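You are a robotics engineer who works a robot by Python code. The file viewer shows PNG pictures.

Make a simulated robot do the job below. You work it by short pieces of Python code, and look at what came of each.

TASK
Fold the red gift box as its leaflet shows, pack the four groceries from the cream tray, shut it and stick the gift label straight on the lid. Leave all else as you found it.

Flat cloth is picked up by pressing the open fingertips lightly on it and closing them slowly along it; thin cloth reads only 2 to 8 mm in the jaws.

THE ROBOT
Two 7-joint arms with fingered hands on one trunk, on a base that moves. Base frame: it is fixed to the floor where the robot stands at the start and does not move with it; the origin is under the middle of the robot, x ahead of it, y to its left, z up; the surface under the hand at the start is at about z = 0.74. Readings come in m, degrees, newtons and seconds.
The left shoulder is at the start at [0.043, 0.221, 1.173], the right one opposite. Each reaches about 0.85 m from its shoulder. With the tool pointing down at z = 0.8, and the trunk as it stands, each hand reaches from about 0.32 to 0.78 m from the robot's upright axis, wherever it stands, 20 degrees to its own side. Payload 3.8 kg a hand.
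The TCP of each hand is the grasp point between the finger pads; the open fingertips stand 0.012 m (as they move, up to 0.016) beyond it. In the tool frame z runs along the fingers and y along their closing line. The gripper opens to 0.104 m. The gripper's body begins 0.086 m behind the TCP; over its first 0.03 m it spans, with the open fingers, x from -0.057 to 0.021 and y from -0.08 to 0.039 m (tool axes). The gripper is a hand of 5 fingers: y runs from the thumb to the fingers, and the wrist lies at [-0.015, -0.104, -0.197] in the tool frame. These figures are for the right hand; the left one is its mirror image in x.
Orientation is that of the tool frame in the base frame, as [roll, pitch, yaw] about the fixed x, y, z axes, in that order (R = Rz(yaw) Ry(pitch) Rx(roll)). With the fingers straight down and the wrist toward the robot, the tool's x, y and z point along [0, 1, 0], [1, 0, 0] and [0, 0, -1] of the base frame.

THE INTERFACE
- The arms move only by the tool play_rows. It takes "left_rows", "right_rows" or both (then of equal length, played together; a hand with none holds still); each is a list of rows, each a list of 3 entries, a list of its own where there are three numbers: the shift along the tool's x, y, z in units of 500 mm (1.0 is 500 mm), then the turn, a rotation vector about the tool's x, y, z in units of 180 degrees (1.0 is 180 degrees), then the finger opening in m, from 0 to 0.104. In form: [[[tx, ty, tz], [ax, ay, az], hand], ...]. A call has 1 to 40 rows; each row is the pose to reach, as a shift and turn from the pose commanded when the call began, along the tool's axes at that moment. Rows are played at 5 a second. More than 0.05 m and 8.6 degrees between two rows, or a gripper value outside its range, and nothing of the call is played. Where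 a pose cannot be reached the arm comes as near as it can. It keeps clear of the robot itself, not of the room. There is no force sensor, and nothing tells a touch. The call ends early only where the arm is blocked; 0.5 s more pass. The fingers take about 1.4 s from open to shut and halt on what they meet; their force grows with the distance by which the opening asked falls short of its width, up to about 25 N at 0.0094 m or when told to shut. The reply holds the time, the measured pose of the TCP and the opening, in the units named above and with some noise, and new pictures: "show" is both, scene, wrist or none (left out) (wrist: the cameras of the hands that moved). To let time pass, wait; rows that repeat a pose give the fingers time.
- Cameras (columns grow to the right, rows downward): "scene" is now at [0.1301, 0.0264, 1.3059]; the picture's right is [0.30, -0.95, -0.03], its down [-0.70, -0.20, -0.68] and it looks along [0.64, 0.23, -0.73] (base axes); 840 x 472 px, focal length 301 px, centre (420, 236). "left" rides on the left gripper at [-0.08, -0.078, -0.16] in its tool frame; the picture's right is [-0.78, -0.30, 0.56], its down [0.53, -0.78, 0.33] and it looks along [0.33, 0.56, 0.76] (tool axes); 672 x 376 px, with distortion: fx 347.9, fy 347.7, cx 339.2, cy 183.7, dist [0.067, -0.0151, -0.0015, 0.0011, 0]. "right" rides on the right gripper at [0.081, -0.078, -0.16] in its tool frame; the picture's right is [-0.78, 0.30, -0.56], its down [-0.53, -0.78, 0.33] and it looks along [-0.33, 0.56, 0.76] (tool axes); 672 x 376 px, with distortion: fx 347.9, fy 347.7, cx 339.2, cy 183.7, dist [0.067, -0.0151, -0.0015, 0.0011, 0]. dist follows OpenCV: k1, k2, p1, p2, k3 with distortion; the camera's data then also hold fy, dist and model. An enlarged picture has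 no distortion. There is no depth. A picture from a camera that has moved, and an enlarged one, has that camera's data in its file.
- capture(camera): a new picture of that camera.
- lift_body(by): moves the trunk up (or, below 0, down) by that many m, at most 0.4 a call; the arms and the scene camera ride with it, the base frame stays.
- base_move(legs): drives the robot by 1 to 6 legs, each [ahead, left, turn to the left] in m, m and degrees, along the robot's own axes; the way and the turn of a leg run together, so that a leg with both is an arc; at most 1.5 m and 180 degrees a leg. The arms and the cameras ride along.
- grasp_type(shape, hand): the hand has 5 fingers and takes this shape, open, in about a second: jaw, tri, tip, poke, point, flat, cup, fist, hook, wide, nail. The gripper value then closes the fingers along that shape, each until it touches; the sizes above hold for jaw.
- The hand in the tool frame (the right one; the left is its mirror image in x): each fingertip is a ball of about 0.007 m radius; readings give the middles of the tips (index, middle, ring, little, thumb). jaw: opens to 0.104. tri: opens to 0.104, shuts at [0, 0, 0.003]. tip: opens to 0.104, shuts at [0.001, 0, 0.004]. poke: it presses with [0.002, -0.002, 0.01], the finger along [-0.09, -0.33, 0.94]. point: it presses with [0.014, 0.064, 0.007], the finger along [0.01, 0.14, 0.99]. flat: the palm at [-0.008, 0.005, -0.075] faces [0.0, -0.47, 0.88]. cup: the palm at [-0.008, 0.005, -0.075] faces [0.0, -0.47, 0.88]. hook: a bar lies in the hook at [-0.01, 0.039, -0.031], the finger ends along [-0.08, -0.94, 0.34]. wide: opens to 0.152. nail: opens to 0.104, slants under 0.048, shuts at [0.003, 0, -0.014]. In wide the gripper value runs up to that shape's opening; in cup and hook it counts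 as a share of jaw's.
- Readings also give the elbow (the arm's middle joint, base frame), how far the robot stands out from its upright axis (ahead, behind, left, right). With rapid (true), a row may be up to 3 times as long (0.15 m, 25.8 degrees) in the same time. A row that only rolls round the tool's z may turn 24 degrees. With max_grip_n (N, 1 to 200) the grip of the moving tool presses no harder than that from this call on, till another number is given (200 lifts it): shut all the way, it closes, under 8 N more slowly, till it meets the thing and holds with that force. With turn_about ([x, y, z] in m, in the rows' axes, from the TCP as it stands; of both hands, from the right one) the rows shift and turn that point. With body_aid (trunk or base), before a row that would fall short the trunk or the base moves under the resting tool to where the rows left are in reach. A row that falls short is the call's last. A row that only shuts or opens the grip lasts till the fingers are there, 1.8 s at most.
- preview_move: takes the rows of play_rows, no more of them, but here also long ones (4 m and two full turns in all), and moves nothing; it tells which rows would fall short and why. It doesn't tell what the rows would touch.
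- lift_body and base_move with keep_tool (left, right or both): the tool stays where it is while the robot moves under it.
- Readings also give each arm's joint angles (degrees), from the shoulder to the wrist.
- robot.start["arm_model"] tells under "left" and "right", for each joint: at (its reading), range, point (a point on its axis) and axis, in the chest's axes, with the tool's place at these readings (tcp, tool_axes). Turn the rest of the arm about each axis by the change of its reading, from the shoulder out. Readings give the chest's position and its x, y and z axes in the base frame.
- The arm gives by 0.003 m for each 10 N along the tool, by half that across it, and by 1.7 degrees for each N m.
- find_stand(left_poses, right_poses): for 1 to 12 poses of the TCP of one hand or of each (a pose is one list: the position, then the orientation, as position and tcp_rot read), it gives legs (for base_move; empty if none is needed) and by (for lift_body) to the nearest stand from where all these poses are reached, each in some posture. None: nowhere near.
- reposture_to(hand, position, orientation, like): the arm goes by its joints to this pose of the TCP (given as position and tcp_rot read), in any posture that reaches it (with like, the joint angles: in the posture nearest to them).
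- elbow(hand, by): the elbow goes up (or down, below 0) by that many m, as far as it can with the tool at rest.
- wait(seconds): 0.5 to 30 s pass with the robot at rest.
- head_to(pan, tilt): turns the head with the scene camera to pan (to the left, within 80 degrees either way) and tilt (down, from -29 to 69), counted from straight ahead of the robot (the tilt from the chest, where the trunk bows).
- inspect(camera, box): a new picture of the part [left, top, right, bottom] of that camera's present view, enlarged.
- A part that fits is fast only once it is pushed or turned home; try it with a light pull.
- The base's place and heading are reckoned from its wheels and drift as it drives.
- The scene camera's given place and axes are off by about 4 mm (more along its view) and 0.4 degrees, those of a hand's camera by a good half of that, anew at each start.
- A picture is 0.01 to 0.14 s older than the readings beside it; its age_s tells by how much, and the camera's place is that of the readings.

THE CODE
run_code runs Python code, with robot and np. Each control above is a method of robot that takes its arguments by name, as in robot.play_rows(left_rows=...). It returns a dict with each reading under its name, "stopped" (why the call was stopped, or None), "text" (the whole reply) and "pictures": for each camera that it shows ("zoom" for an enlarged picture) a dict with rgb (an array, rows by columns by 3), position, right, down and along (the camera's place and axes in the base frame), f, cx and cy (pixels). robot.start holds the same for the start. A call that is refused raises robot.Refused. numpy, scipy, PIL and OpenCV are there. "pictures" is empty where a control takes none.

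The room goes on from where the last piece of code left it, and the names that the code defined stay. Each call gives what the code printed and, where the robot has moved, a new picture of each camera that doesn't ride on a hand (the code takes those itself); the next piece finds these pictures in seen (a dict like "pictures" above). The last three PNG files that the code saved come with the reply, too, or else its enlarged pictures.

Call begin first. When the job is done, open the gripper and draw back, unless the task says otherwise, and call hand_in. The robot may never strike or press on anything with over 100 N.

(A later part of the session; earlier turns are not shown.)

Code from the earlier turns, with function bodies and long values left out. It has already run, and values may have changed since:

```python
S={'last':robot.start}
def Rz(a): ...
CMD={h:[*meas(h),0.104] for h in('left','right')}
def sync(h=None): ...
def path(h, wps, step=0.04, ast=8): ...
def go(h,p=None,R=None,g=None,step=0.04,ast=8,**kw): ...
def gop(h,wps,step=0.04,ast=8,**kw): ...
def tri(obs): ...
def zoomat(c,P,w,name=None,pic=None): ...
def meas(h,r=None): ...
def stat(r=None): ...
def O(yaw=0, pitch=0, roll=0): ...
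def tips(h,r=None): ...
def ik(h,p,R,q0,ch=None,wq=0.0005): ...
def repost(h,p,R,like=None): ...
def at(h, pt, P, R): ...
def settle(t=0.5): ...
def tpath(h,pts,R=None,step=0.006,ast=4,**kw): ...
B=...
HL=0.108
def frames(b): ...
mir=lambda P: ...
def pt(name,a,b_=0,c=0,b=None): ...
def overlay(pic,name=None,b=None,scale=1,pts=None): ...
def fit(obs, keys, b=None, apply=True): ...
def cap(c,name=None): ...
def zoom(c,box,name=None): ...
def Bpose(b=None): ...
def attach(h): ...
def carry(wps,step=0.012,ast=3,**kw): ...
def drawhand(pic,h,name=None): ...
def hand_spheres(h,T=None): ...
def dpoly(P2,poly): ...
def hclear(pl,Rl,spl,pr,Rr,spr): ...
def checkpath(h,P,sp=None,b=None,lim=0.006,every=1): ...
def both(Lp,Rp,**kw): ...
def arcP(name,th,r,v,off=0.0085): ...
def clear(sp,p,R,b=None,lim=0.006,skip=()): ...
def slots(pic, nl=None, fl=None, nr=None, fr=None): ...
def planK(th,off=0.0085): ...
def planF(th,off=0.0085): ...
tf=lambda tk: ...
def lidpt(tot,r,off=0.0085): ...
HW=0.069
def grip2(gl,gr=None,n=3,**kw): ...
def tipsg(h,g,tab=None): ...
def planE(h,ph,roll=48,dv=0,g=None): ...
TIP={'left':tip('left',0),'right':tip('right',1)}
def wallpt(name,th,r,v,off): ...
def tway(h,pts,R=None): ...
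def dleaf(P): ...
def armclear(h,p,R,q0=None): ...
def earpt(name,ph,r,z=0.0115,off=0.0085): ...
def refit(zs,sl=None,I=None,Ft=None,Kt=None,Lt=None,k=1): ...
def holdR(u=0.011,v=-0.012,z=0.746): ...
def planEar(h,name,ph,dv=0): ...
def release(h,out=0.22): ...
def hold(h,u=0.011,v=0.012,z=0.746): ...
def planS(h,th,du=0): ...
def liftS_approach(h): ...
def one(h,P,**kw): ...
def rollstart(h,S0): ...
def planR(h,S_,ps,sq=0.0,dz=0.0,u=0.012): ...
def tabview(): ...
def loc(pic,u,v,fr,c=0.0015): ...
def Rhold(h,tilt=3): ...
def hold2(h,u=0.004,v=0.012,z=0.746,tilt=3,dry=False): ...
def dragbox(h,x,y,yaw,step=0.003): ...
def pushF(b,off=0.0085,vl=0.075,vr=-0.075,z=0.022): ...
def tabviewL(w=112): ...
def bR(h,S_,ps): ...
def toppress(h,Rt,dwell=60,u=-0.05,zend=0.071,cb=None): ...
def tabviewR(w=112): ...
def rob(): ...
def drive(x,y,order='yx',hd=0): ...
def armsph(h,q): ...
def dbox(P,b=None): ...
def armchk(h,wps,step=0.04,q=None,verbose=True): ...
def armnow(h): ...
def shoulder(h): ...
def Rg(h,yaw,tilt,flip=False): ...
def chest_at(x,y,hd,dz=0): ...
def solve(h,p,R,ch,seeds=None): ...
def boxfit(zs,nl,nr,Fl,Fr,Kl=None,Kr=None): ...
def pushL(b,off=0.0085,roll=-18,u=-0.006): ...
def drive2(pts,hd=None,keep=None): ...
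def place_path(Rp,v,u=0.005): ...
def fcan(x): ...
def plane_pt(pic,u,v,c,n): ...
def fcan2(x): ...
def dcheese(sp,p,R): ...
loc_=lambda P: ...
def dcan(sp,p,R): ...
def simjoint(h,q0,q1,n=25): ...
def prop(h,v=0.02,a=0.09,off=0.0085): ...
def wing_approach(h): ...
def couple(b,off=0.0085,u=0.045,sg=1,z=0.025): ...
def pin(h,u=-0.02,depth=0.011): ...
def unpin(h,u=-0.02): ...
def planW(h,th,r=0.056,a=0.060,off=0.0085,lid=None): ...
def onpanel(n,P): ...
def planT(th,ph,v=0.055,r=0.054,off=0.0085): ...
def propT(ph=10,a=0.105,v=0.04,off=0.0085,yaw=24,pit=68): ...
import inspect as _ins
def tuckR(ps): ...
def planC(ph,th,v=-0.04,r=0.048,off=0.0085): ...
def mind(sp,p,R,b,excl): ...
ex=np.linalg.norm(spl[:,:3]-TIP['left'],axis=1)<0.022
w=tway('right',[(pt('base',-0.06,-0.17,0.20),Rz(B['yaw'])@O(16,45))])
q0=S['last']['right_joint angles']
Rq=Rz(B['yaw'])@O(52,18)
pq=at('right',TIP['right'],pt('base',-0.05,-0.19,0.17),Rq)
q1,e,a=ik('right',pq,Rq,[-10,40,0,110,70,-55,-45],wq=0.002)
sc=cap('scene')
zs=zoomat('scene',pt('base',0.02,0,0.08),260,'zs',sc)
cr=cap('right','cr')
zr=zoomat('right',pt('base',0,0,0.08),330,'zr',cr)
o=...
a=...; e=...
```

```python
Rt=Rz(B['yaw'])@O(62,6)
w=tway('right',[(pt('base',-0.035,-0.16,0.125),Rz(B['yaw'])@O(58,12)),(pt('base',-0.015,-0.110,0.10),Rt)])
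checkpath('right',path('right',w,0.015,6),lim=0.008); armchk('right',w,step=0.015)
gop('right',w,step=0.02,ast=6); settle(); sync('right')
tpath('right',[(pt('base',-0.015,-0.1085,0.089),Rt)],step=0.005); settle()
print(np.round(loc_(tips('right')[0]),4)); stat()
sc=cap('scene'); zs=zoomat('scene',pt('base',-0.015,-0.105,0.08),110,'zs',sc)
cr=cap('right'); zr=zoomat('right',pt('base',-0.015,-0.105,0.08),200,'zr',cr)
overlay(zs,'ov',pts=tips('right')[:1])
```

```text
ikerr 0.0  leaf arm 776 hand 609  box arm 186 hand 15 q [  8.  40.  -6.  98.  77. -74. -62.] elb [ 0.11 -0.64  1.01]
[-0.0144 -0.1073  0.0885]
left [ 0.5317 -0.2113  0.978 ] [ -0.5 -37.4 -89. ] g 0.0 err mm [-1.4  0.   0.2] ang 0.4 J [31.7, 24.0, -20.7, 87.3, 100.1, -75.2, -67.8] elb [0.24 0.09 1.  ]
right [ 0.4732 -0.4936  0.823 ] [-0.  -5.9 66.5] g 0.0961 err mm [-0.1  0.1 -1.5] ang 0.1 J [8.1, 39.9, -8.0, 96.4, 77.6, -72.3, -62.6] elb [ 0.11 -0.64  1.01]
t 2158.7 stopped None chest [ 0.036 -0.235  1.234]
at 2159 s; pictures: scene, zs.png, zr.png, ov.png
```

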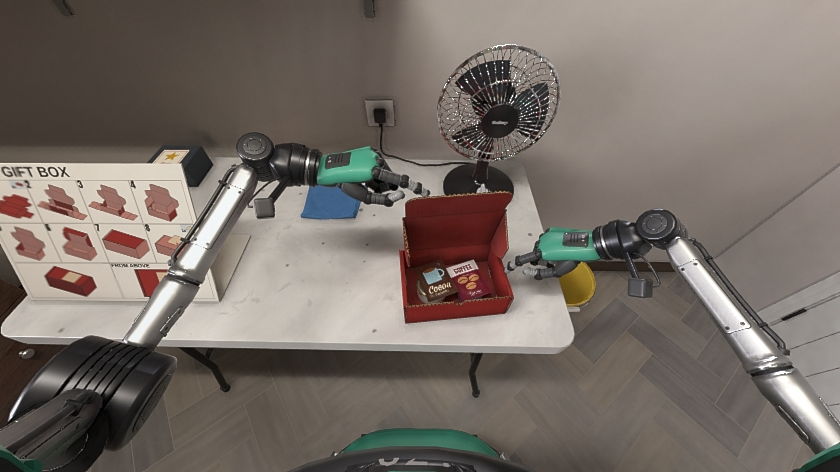

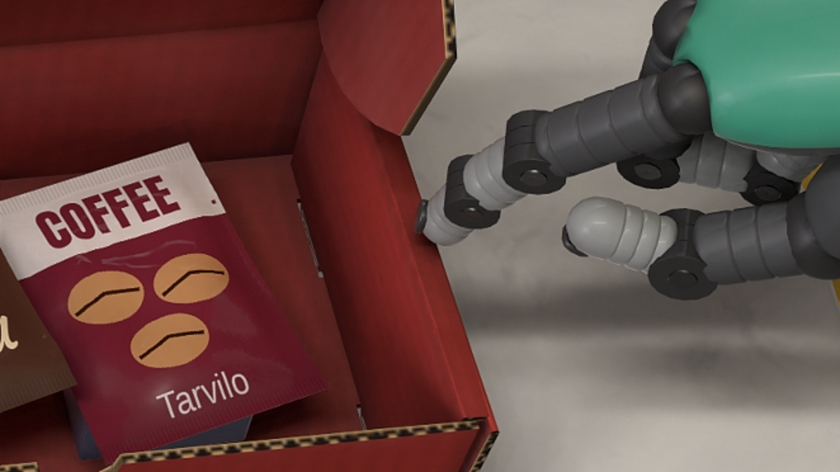

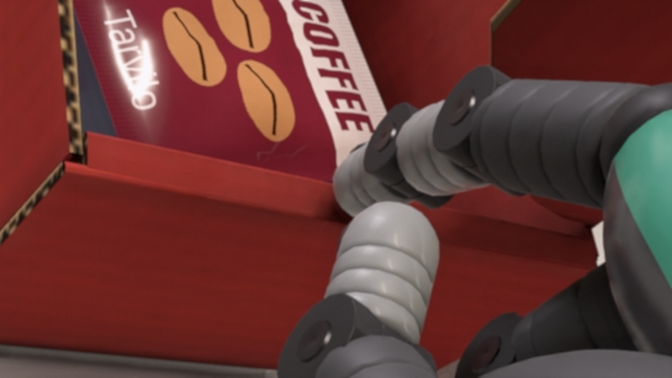

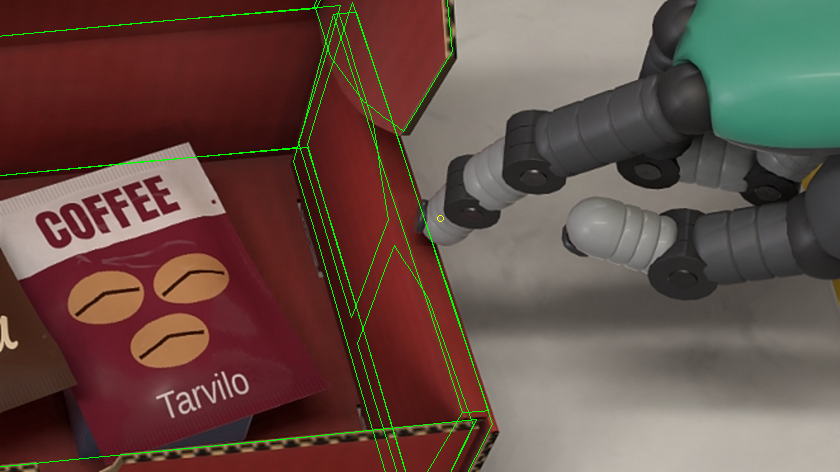

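```python
tpath('right',[(pt('base',-0.015,-0.1090,0.082),Rt),(pt('base',-0.015,-0.1095,0.0735),Rt)],step=0.003); settle()
print('pin tip',np.round(loc_(tips('right')[0]),4),np.round((meas('right')[0]-CMD['right'][0])*1000,1))
def planC(ph,th,v,yw,pi,ro=0,r=0.050,off=0.0085):
    b=dict(B); b.update(tuck=th,lid=ph); R=Rz(B['yaw'])@O(yw,pi,ro)
    return at('left',TIP['left'],pt('tuck',r,v,-off,b=b),R),R
seq=[(10,6,.06,-98,38),(20,14,.06,-94,34),(30,15,.06,-90,30),(40,16,.06,-82,24),(50,16,.055,-74,18),(60,16,.04,-65,16),(75,16,0.0,-60,18),(86,18,-0.03,-55,20)]
spl=hand_spheres('left'); spr=hand_spheres('right'); pp,Rp=meas('right')
q=S['last']['left_joint angles']
for s_ in seq:
    p,R=planC(*s_); b=dict(B); b.update(lid=s_[0],tuck=s_[1])
    q,e,a=ik('left',p,R,q)
    print(s_,np.round(p,3),q.round(),round(e,1),clear(spl,p,R,b,0.006),round(mind(spl,p,R,b,ex)*1000),hclear(p,R,spl,pp,Rp,spr))
print(onpanel('tuck',tips('left')[0]))
sc=cap('scene'); zs=zoomat('scene',pt('base',-0.015,-0.105,0.06),110,'zs',sc)
cr=cap('right'); zr=zoomat('right',pt('base',-0.015,-0.105,0.08),200,'zr',cr)
```

```text
pin tip [-0.0147 -0.108   0.0809] [1.3 0.3 5.6]
(10, 6, 0.06, -98, 38) [ 0.546 -0.21   0.961] [ 36.  21. -22.  76. 102. -80. -76.] 0.0 ['tuck:indexTip -0'] 6 (225, 'index', 'index')
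(20, 14, 0.06, -94, 34) [ 0.505 -0.21   0.955] [ 27.  26. -21.  93.  97. -74. -67.] 0.0 ['tuck:indexTip -0'] 6 (212, 'index', 'index')
(30, 15, 0.06, -90, 30) [ 0.472 -0.209  0.944] [ 19.  30. -21. 105.  91. -69. -60.] 0.0 ['tuck:indexTip -0'] 8 (203, 'index', 'index')
(40, 16, 0.06, -82, 24) [ 0.437 -0.207  0.93 ] [ 10.  34. -20. 118.  78. -63. -46.] 0.0 ['tuck:indexTip -0'] 12 (196, 'index', 'index')
(50, 16, 0.055, -74, 18) [ 0.406 -0.212  0.913] [  3.  33. -22. 127.  60. -62. -32.] 0.0 ['tuck:indexTip -0'] 13 (186, 'index', 'index')
(60, 16, 0.04, -65, 16) [ 0.38  -0.23   0.889] [ -6.  28. -25. 132.  41. -59. -22.] 0.0 ['tuck:indexTip -0'] 12 (169, 'index', 'index')
(75, 16, 0.0, -60, 18) [ 0.361 -0.274  0.842] [-13.  20. -31. 127.  25. -50. -21.] 0.0 ['tuck:indexTip -0'] 16 (134, 'index', 'index')
(86, 18, -0.03, -55, 20) [ 0.353 -0.307  0.803] [-18.  12. -34. 119.  15. -40. -20.] 0.0 ['tuck:indexTip -0'] 17 (113, 'index', 'index')
[ 0.0703  0.059  -0.0045]
at 2161 s; pictures: scene, zs.png, zr.png
```

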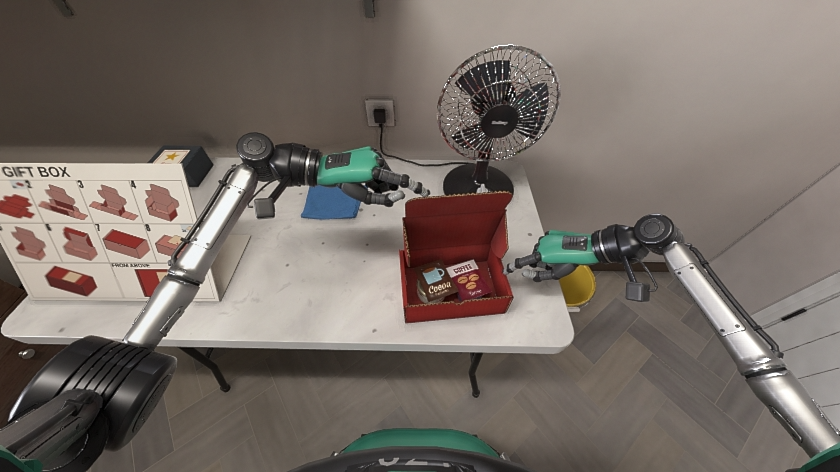

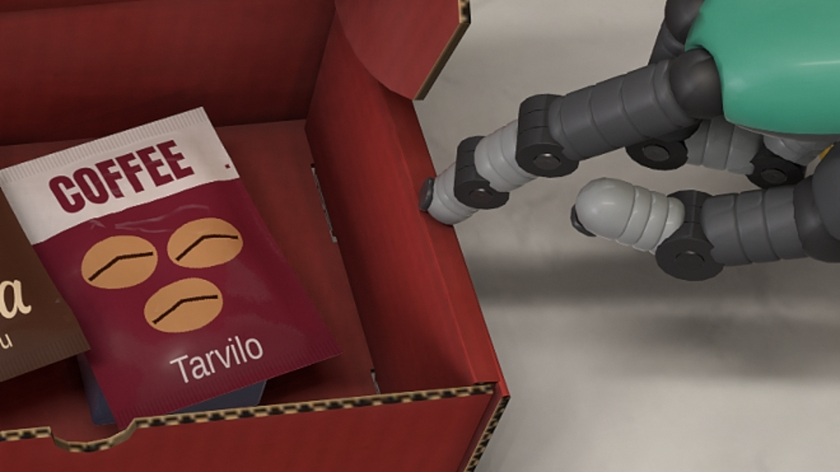

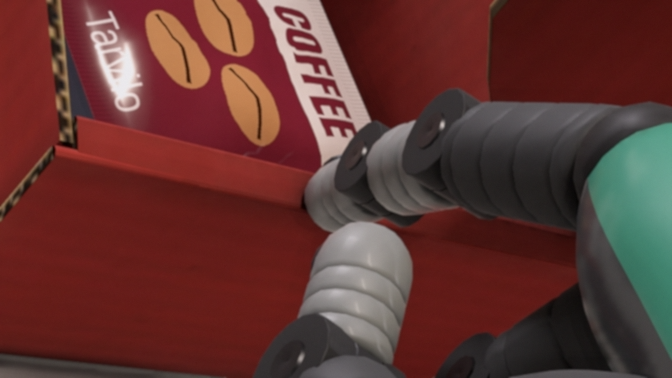

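```python
gop('left',[planC(10,6,.06,-98,38,r=0.072,off=0.022),planC(10,6,.06,-98,38,r=0.05,off=0.02),planC(10,6,.06,-98,38)],step=0.006); settle(); 
print(onpanel('tuck',tips('left')[0]))
gop('left',[planC(*s_) for s_ in seq[1:4]],step=0.006,ast=3); settle(); stat()
B.update(lid=40,tuck=16)
sc=cap('scene'); zs=zoomat('scene',pt('base',0.0,0,0.08),260,'zs',sc); overlay(zs,'ov')
cr=cap('right','cr'); cl=cap('left','cl')
```

```text
[ 0.0528  0.0601 -0.0093]
left [ 0.4346 -0.2079  0.9322] [ -0.  -24.  -77.8] g 0.0002 err mm [-2.  -0.6  1.9] ang 0.3 J [11.5, 36.7, -22.8, 118.4, 79.5, -60.1, -45.7] elb [0.15 0.15 1.  ]
right [ 0.475  -0.4929  0.8144] [ 0.2 -7.3 66.5] g 0.096 err mm [1.6 1.7 5.4] ang 1.3 J [7.9, 38.9, -8.0, 94.0, 78.7, -71.2, -65.5] elb [ 0.11 -0.64  1.01]
t 2168.9 stopped None chest [ 0.034 -0.235  1.235]
at 2169 s; pictures: scene, ov.png, cr.png, cl.png
```

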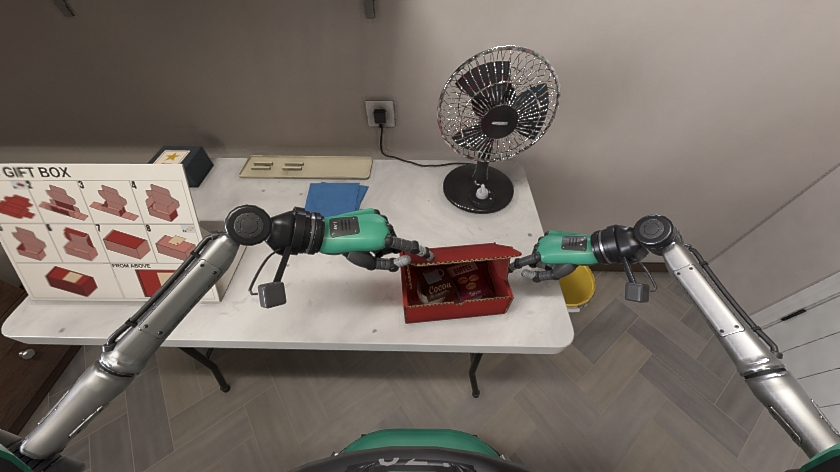

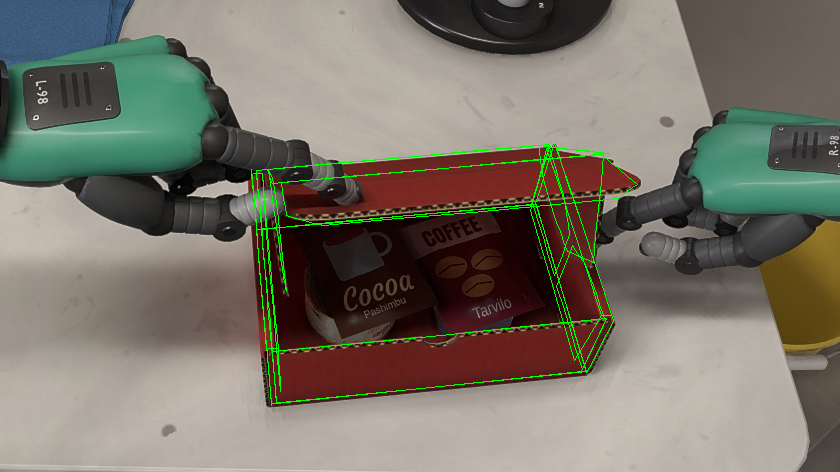

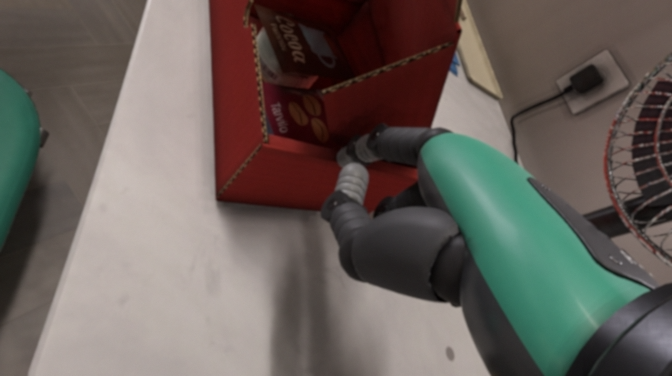

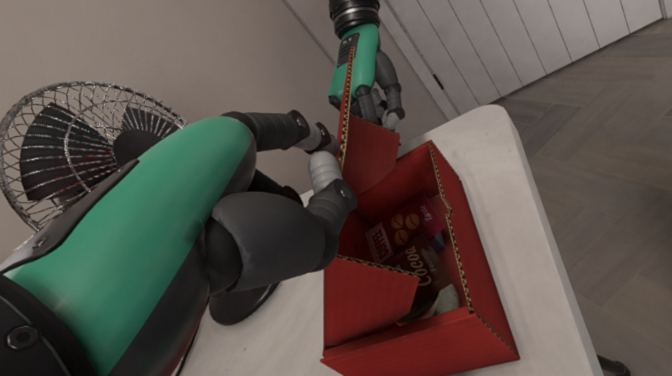

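```python
gop('left',[planC(*s_) for s_ in seq[4:6]],step=0.006,ast=3); settle(); stat()
B.update(lid=60,tuck=16)
sc=cap('scene'); zs=zoomat('scene',pt('base',0.0,0,0.08),260,'zs',sc); overlay(zs,'ov')
cr=cap('right','cr'); cl=cap('left','cl')
```

```text
left [ 0.3778 -0.2299  0.8912] [ -0.2 -16.4 -60.4] g 0.0961 err mm [-1.7  0.1  2.7] ang 0.4 J [-3.0, 34.3, -28.7, 132.6, 41.2, -54.9, -16.7] elb [0.08 0.14 0.98]
right [ 0.4751 -0.4929  0.8145] [ 0.2 -7.3 66.5] g 0.0 err mm [1.7 1.7 5.5] ang 1.3 J [7.9, 38.9, -8.0, 94.0, 78.7, -71.2, -65.4] elb [ 0.11 -0.64  1.01]
t 2173.3 stopped None chest [ 0.034 -0.235  1.235]
at 2173 s; pictures: scene, ov.png, cr.png, cl.png
```

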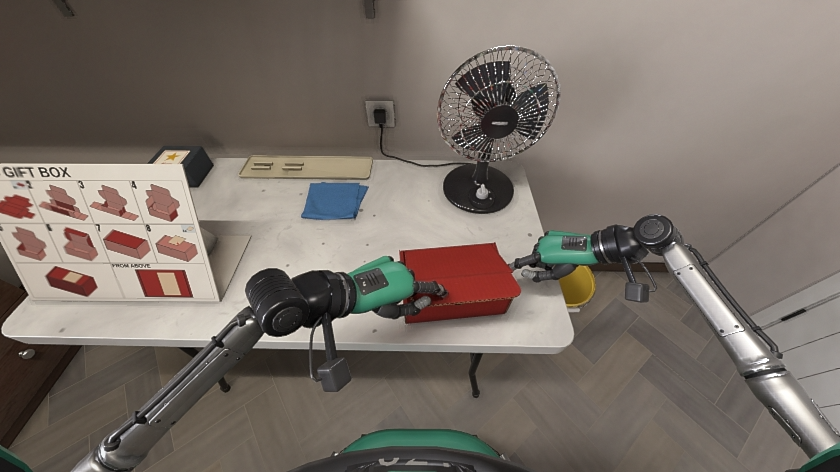

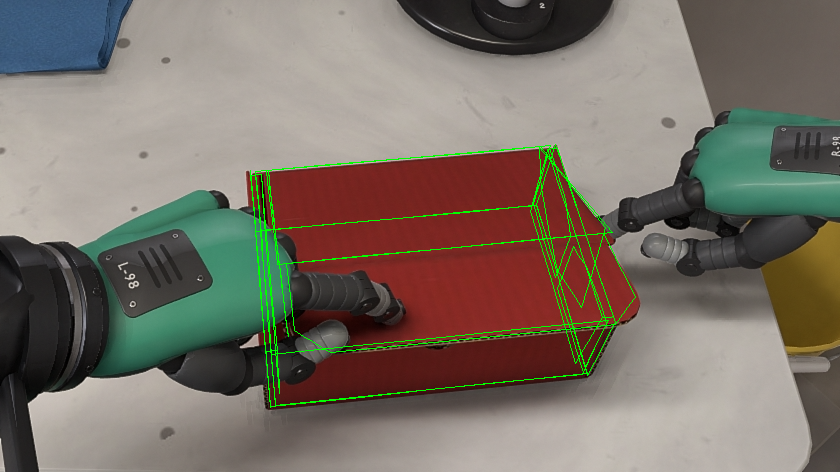

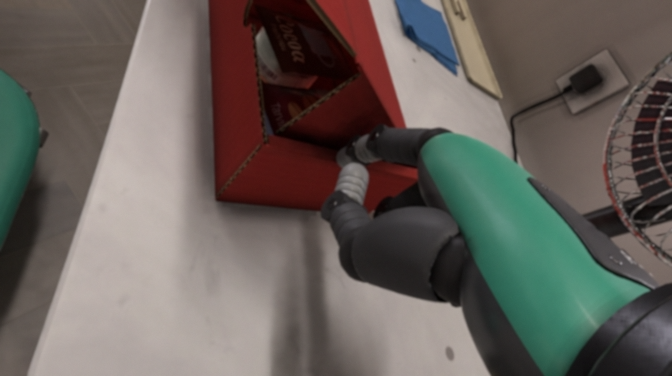

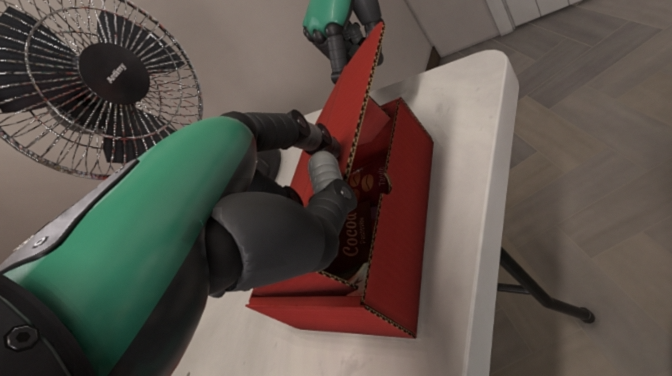

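```python
gop('left',[planC(68,16,0.02,-62,17,r=0.048),planC(75,16,0.0,-60,18,r=0.048),planC(81,17,-0.02,-57,19,r=0.048),planC(86,18,-0.035,-55,20,r=0.048)],step=0.005,ast=3); settle(); stat()
B.update(lid=86,tuck=18)
print(onpanel('tuck',tips('left')[0]))
sc=cap('scene'); zs=zoomat('scene',pt('base',0.0,0,0.08),260,'zs',sc); overlay(zs,'ov')
cr=cap('right','cr'); cl=cap('left','cl'); overlay(cr,'ovr',scale=1.5);overlay(cl,'ovl',scale=1.5); overlay(zs,'ov')
```

```text
left [ 0.354  -0.3108  0.8039] [ -0.2 -19.6 -50.6] g 0.0003 err mm [-1.8  0.6  0.7] ang 0.5 J [-13.4, 16.5, -38.7, 118.9, 11.6, -39.6, -11.5] elb [0.02 0.05 0.95]
right [ 0.475  -0.4928  0.8145] [ 0.2 -7.3 66.5] g 0.0961 err mm [1.6 1.8 5.5] ang 1.3 J [7.9, 38.8, -8.0, 94.0, 78.7, -71.2, -65.4] elb [ 0.11 -0.64  1.01]
t 2179.5 stopped None chest [ 0.034 -0.235  1.235]
[ 0.0497 -0.0352 -0.0086]
at 2180 s; pictures: scene, ovr.png, ovl.png, ov.png
```

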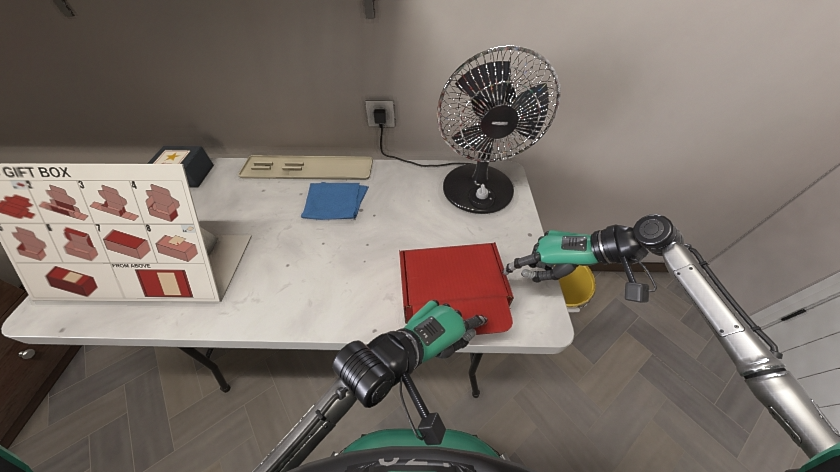

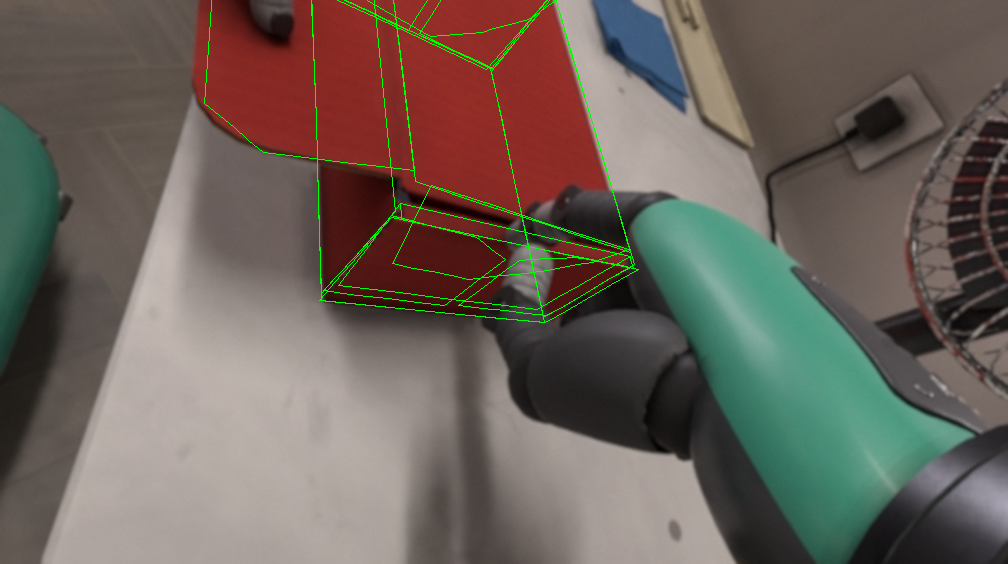

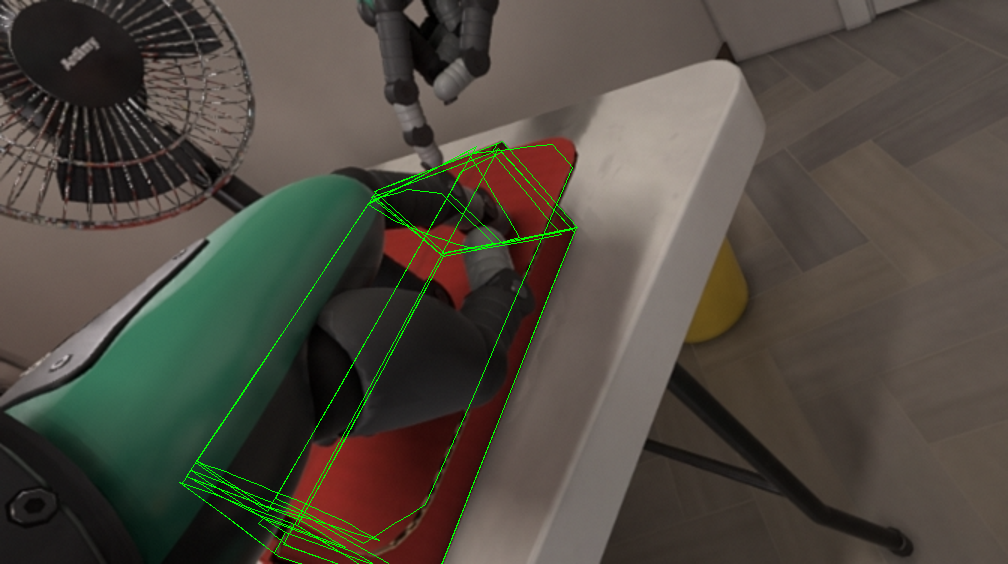

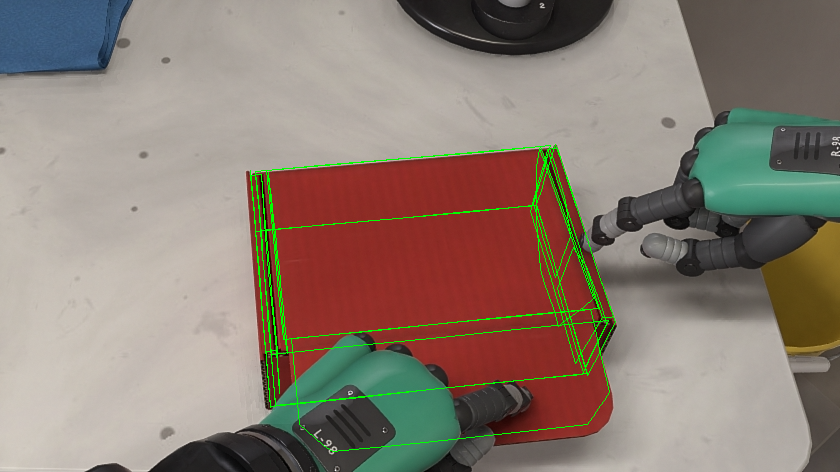

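```python
def gapF(ph,th):
    b=dict(B); b.update(lid=ph,tuck=th); O_,ex_,ey_,n=frames(b)['tuck']; E=pt('F',0.075,0,-0.0015,b=b)
    return (E-O_)@n-0.0015,(E-O_)@ex_
for th in (20,30,40,50,60,70,80,85,90,95,100,105):
    print(th,[(ph,round(gapF(ph,th)[0]*1000,1),round(gapF(ph,th)[1]*1000)) for ph in (89,88,86,84,80,75,70,65,60,56) if abs(gapF(ph,th)[0])<0.004])
seq2=[(87.5,28,-.037,-54,22,0,0.047),(87,40,-.038,-52,25,2,0.046),(86,52,-.04,-49,28,4,0.045),(84,64,-.04,-47,31,6,0.044),(81,75,-.04,-45,34,8,0.044),(77,84,-.04,-45,35,10,0.043),(72,91,-.04,-45,35,10,0.043),(66,97,-.04,-45,35,10,0.043),(60,103,-.04,-45,35,10,0.043),(58,107,-.04,-45,35,10,0.043)]
q=S['last']['left_joint angles']
for s_ in seq2:
    p,R=planC(*s_); b=dict(B); b.update(lid=s_[0],tuck=s_[1])
    q,e,a=ik('left',p,R,q)
    print(s_,np.round(loc_(p+R@TIP['left']),4),q.round(),round(e,1),np.round(np.array(gapF(*s_[:2]))*1000,1),round(mind(spl,p,R,b,ex)*1000),hclear(p,R,spl,pp,Rp,spr))
gop('left',[planC(*s_) for s_ in seq2[:3]],step=0.003,ast=2); settle(); stat()
B.update(lid=86,tuck=52)
print(onpanel('tuck',tips('left')[0]))
sc=cap('scene'); zs=zoomat('scene',pt('base',0.0,0,0.08),260,'zs',sc)
cr=cap('right','cr'); cl=cap('left','cl'); overlay(cr,'ovr',scale=1.5);overlay(cl,'ovl',scale=1.5); overlay(zs,'ov')
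```

```text
20 [(89, np.float64(0.3), 6), (88, np.float64(2.6), 6)]
30 [(89, np.float64(-0.8), 6), (88, np.float64(1.4), 7)]
40 [(89, np.float64(-1.8), 6), (88, np.float64(0.1), 7), (86, np.float64(4.0), 10)]
50 [(89, np.float64(-2.9), 6), (88, np.float64(-1.2), 8), (86, np.float64(2.1), 11)]
60 [(89, np.float64(-3.8), 6), (88, np.float64(-2.6), 8), (86, np.float64(0.1), 12), (84, np.float64(2.9), 16)]
70 [(88, np.float64(-3.9), 7), (86, np.float64(-1.9), 12), (84, np.float64(0.2), 16)]
80 [(86, np.float64(-4.0), 11), (84, np.float64(-2.7), 16), (80, np.float64(0.4), 25)]
85 [(80, np.float64(-1.8), 25), (75, np.float64(1.9), 37)]
90 [(75, np.float64(-1.3), 37), (70, np.float64(2.4), 49)]
95 [(70, np.float64(-1.8), 49), (65, np.float64(1.9), 60)]
100 [(65, np.float64(-3.3), 60), (60, np.float64(0.4), 72)]
105 [(56, np.float64(-3.0), 81)]
(87.5, 28, -0.037, -54, 22, 0, 0.047) [-0.1104 -0.037   0.0699] [-14.  16. -39. 115.  11. -33. -12.] 0.0 [2.7 7.5] 16 (106, 'index', 'index')
(87, 40, -0.038, -52, 25, 2, 0.046) [-0.1061 -0.038   0.0626] [-17.  13. -37. 112.   6. -26. -12.] 0.0 [2. 9.] 16 (103, 'index', 'index')
(86, 52, -0.04, -49, 28, 4, 0.045) [-0.1006 -0.04    0.0581] [-21.   8. -35. 109.   1. -20. -13.] 0.0 [ 1.7 11.3] 18 (99, 'index', 'index')
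(84, 64, -0.04, -47, 31, 6, 0.044) [-0.0943 -0.04    0.0576] [-24.   4. -33. 107.  -3. -13. -15.] 0.0 [ 1.8 15.8] 19 (94, 'index', 'index')
(81, 75, -0.04, -45, 34, 8, 0.044) [-0.0885 -0.04    0.0606] [-27.  -0. -31. 104.  -6.  -7. -16.] 0.0 [ 1.6 22.9] 22 (89, 'index', 'index')
(77, 84, -0.04, -45, 35, 10, 0.043) [-0.083  -0.04    0.0686] [-28.  -2. -31. 105.  -8.  -6. -18.] 0.0 [ 0.9 32.3] 23 (84, 'index', 'index')
(72, 91, -0.04, -45, 35, 10, 0.043) [-0.0785 -0.04    0.0791] [-27.  -2. -31. 107.  -8.  -8. -18.] 0.0 [ 0.1 44.1] 23 (80, 'index', 'index')
(66, 97, -0.04, -45, 35, 10, 0.043) [-0.0733 -0.04    0.0921] [-27.  -2. -31. 109.  -8. -11. -18.] 0.0 [-0.9 58.1] 23 (77, 'index', 'index')
(60, 103, -0.04, -45, 35, 10, 0.043) [-0.0668 -0.04    0.1046] [-26.  -2. -31. 111.  -8. -13. -18.] 0.0 [-3.4 71.9] 23 (75, 'index', 'index')
(58, 107, -0.04, -45, 35, 10, 0.043) [-0.063  -0.04    0.1078] [-26.  -2. -31. 111.  -8. -14. -18.] 0.0 [-7.2 76.3] 22 (73, 'index', 'index')
left [ 0.3603 -0.3218  0.7735] [  4.  -28.6 -45.1] g 0.0959 err mm [-4.5 -1.1  1.9] ang 0.9 J [-21.4, 9.6, -36.0, 110.0, 0.5, -18.8, -12.1] elb [-0.02  0.02  0.96]
right [ 0.4748 -0.4932  0.8147] [ 0.  -7.3 66.3] g 0.0 err mm [1.4 1.5 5.7] ang 1.3 J [7.9, 38.8, -8.0, 94.1, 78.6, -71.1, -65.2] elb [ 0.11 -0.64  1.01]
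t 2183.4 stopped None chest [ 0.034 -0.236  1.235]
[ 0.0445 -0.0415 -0.0145]
at 2183 s; pictures: scene, ovr.png, ovl.png, ov.png
```

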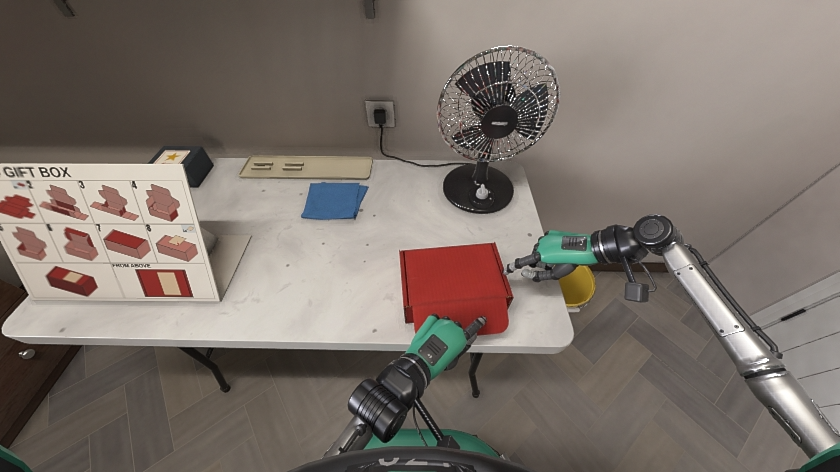

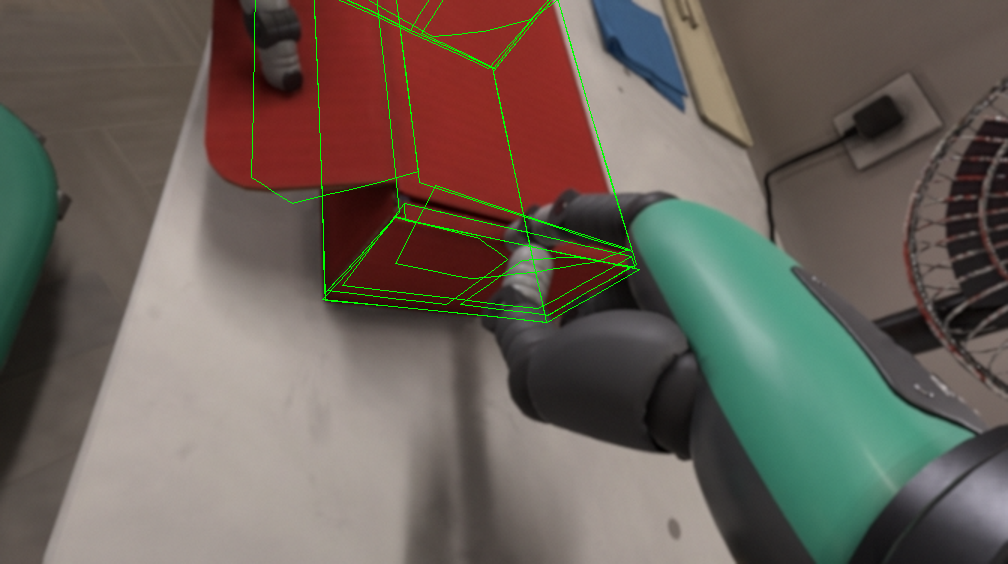

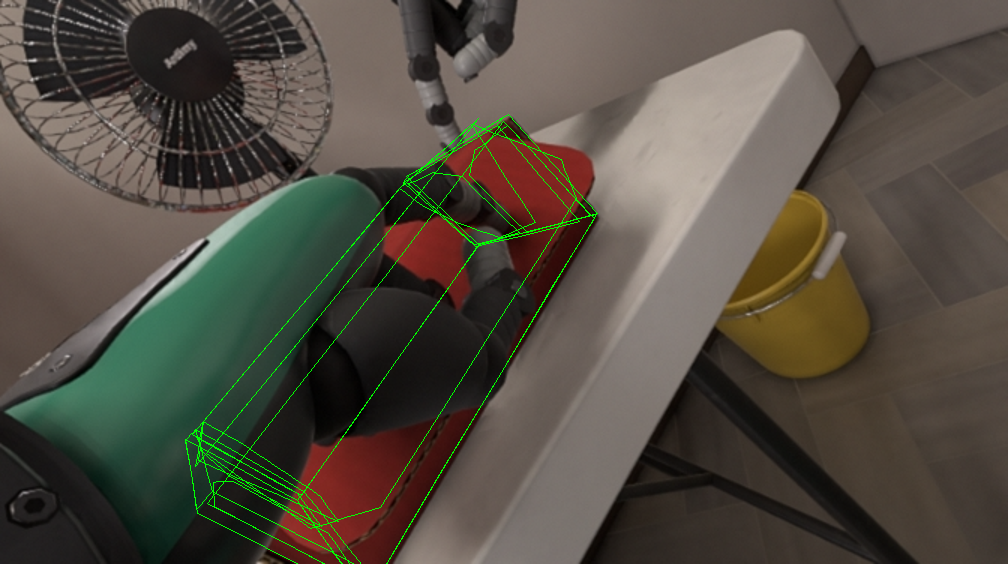

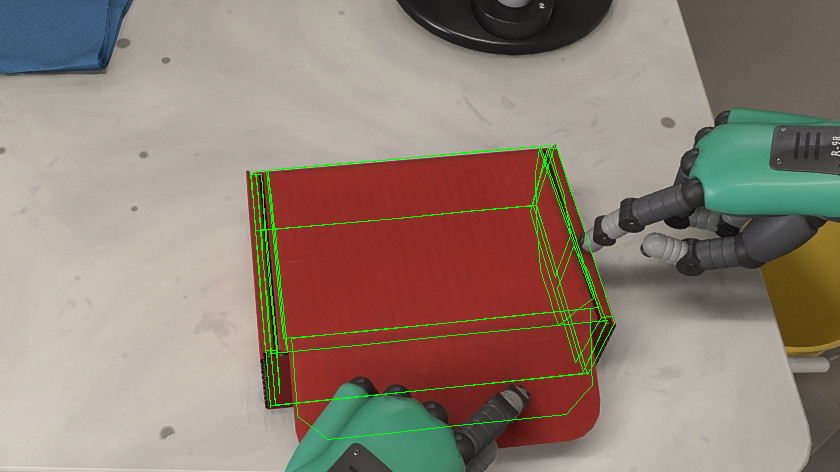

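```python
print(np.round(S['last']['left_fingertips'][0],4),TIP['left'],np.round(loc_(tips('left')[0]),4))
zr=zoom('right',[120,20,360,155],'zr')
zs2=zoomat('scene',pt('base',-0.07,-0.08,0.07),110,'zs2',sc)
```

```text
[-0.0133  0.0646 -0.001 ] [-0.0138  0.0625  0.    ] [-0.1047 -0.0415  0.0625]
at 2183 s; pictures: zr.png, zs2.png
```

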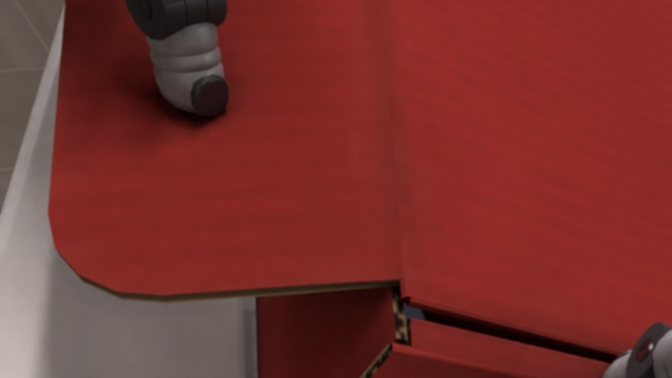

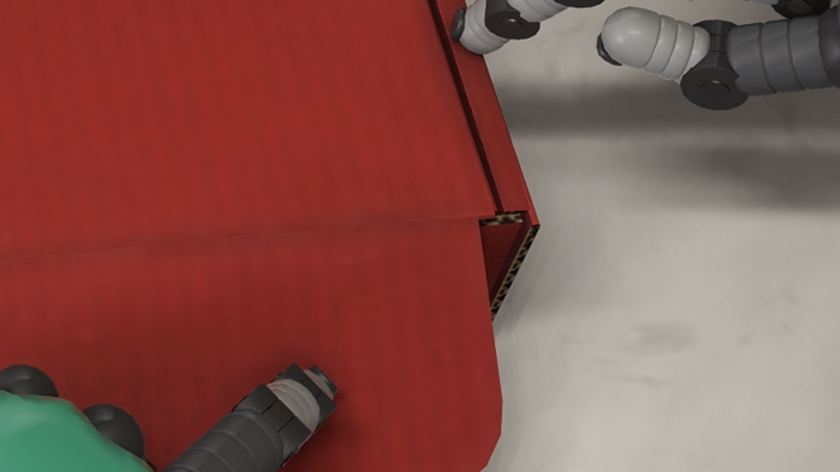

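```python
for nm,a,b_ in (('crease',(479,219),(401,281)),('lidcorner',(496,215),(403,298)),('side end',(501,400),(160,296)),('S top front outer',(539,225),(393,343)),('strip inner front',(499,212),(410,319))):
    P,e=tri([(zs2,*a),(zr,*b_)]); print(nm,np.round(loc_(P),4),e)
```

```text
crease [-0.0687 -0.0926  0.0772] [0.3, 0.3]
lidcorner [-0.0687 -0.0971  0.0778] [0.1, 0.1]
side end [-0.1085 -0.092   0.054 ] [0.5, 0.5]
S top front outer [-0.0718 -0.1079  0.0769] [0.5, 0.5]
strip inner front [-0.066  -0.0994  0.0745] [0.3, 0.3]
at 2183 s; pictures: none, as the robot has not moved
```

```python
B['x']-=0.0013; B['K']=91; B['F']=90
B.update(lid=88.3,tuck=33); print(onpanel('tuck',tips('left')[0]))
for th in (20,30,40,50,60,70,80,85,90,95,100,105):
    print(th,[(ph,round(float(gapF(ph,th)[0])*1000,1),round(gapF(ph,th)[1]*1000)) for ph in (88,87,85,83,79,74,69,64,59,55) if abs(gapF(ph,th)[0])<0.004])
p,R,_=CMD['right']; go('right',p+[0,0,-0.0025],R)
gop('left',[planC(87.5,20,-.042,-52,24,2,0.041,off=0.007),planC(87.5,20,-.07,-52,24,2,0.056,off=0.007)],step=0.004,ast=2); settle(); stat()
print(np.round(loc_(tips('left')[0]),4))
gop('left',[planC(87.5,32,-.07,-50,26,3,0.056,off=0.006),planC(87,45,-.07,-48,29,5,0.055,off=0.005),planC(86,56,-.07,-46,32,6,0.054,off=0.004)],step=0.003,ast=2); settle(); stat()
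print(np.round(loc_(tips('left')[0]),4))
B.update(lid=86,tuck=54)
sc=cap('scene'); zs=zoomat('scene',pt('base',0.0,0,0.08),260,'zs',sc)
cr=cap('right'); zr=zoom('right',[100,10,380,210],'zr'); overlay(zr,'ovr',scale=1.5); overlay(zs,'ov')
```

```text
[ 0.0389 -0.0416 -0.0079]
20 [(88, -0.7, 5), (87, 1.6, 6)]
30 [(88, -1.5, 5), (87, 0.6, 6)]
40 [(88, -2.3, 5), (87, -0.5, 6), (85, 3.4, 9)]
50 [(88, -3.2, 5), (87, -1.6, 6), (85, 1.7, 10)]
60 [(88, -3.9, 4), (87, -2.7, 6), (85, -0.0, 10), (83, 2.7, 14)]
70 [(87, -3.7, 6), (85, -1.8, 10), (83, 0.2, 15)]
80 [(85, -3.6, 10), (83, -2.4, 15), (79, 0.6, 24)]
85 [(83, -3.7, 15), (79, -1.5, 24), (74, 2.1, 36)]
90 [(79, -3.6, 24), (74, -1.0, 36), (69, 2.6, 47)]
95 [(69, -1.5, 47), (64, 2.1, 59)]
100 [(64, -3.0, 59), (59, 0.6, 71)]
105 [(55, -2.7, 80)]
left [ 0.3436 -0.3487  0.7858] [  1.5 -24.  -47.3] g 0.096 err mm [-2.8  0.8  1.4] ang 0.4 J [-19.8, 7.1, -39.4, 112.1, -0.3, -29.0, -12.0] elb [-0.01  0.    0.95]
right [ 0.4754 -0.4926  0.8151] [ 0.  -8.  66.4] g 0.0959 err mm [1.9 2.1 8.6] ang 2.0 J [7.7, 38.6, -7.7, 93.7, 79.2, -71.0, -66.0] elb [ 0.11 -0.64  1.  ]
t 2187.8 stopped None chest [ 0.033 -0.235  1.235]
[-0.1243 -0.0687  0.0695]
left [ 0.3576 -0.3544  0.7544] [  5.9 -32.3 -42.3] g 0.096 err mm [-5.9 -0.8  3. ] ang 0.8 J [-9.7, 14.6, -52.5, 100.3, -57.5, -21.3, 55.2] elb [0.03 0.04 0.95]
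right [ 0.4752 -0.4926  0.8151] [ 0.  -7.9 66.3] g 0.0958 err mm [1.8 2.  8.6] ang 1.9 J [7.7, 38.7, -7.7, 93.9, 79.0, -70.9, -65.7] elb [ 0.11 -0.64  1.01]
t 2192.7 stopped None chest [ 0.033 -0.235  1.234]
[-0.1071 -0.0707  0.0447]
at 2193 s; pictures: scene, zr.png, ovr.png, ov.png
```

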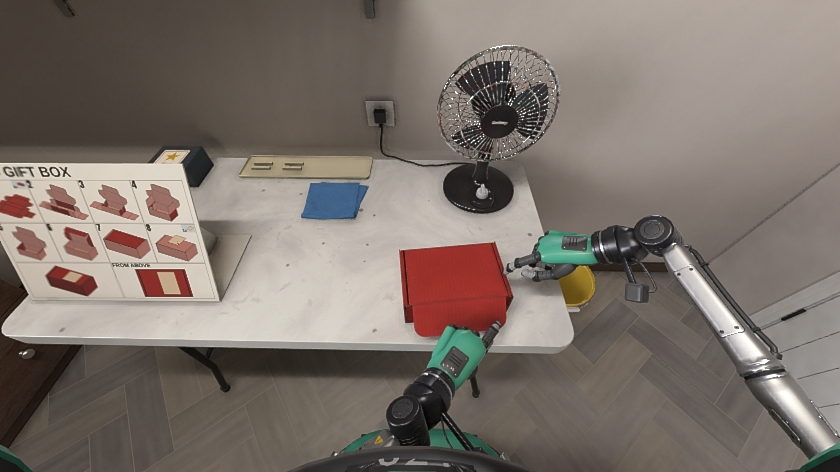

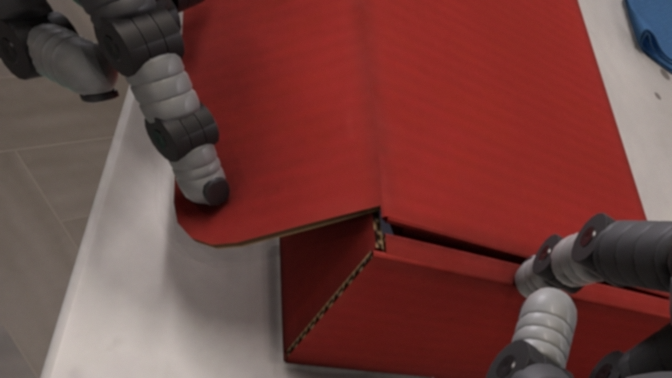

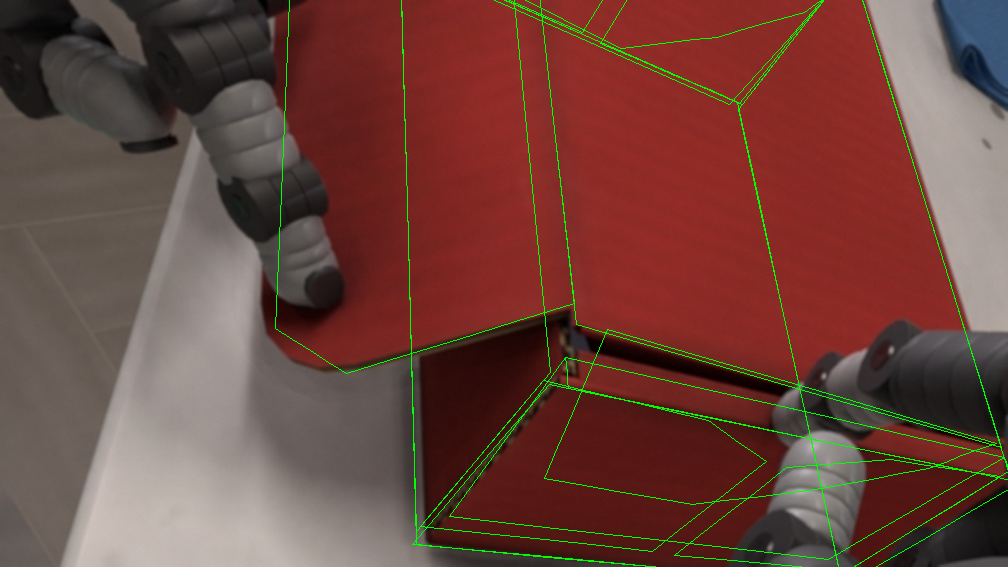

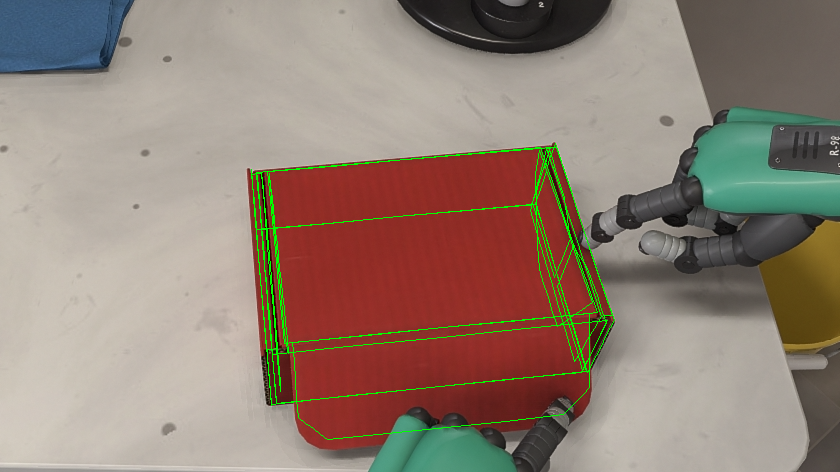

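```python
def tipC(ph,th,r,v=-0.07,off=0.008):
    b=dict(B); b.update(tuck=th,lid=ph); return pt('tuck',r,v,-off,b=b)
print(np.round(loc_(tipC(87,48,0.052)),4), np.round(loc_(CMD['left'][0]+CMD['left'][1]@TIP['left']),4))
Ry_=Rz(B['yaw'])
def goC(L,step=0.002):
    tpath('left',[(tipC(ph,th,r)+Ry_@np.array(d),Ry_@O(*o)) for ph,th,r,d,o in L],step=step,ast=2); settle()
    print('tip',np.round(loc_(tips('left')[0]),4),'want',np.round(loc_(tipC(*L[-1][:3])),4),'err',np.round((meas('left')[0]-CMD['left'][0])*1000,1),'pin',np.round(loc_(tips('right')[0]),4),np.round(S['last']['left_joint angles']))
def lookC():
    global sc,zs,cr,zr
    sc=cap('scene'); zs=zoomat('scene',pt('base',0.0,0,0.08),260,'zs',sc)
    cr=cap('right'); zr=zoom('right',[100,10,380,210],'zr'); overlay(zr,'ovr',scale=1.5); overlay(zs,'ov')
goC([(85.5,57,0.051,(0.007,0,-0.002),(-45,33,7)),(83,67,0.050,(0.008,0,-0.001),(-45,35,8)),(80,76,0.049,(0.008,0,0),(-45,35,10))])
B.update(lid=80,tuck=76); lookC()
```

```text
[-0.1081 -0.07    0.0478] [-0.1018 -0.07    0.0413]
tip [-0.0901 -0.0712  0.057 ] want [-0.0912 -0.07    0.054 ] err [-6.1 -0.7  2.1] pin [-0.0114 -0.108   0.0814] [ -9.  13. -53.  99. -70. -24.  64.]
at 2196 s; pictures: scene, zr.png, ovr.png, ov.png
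```

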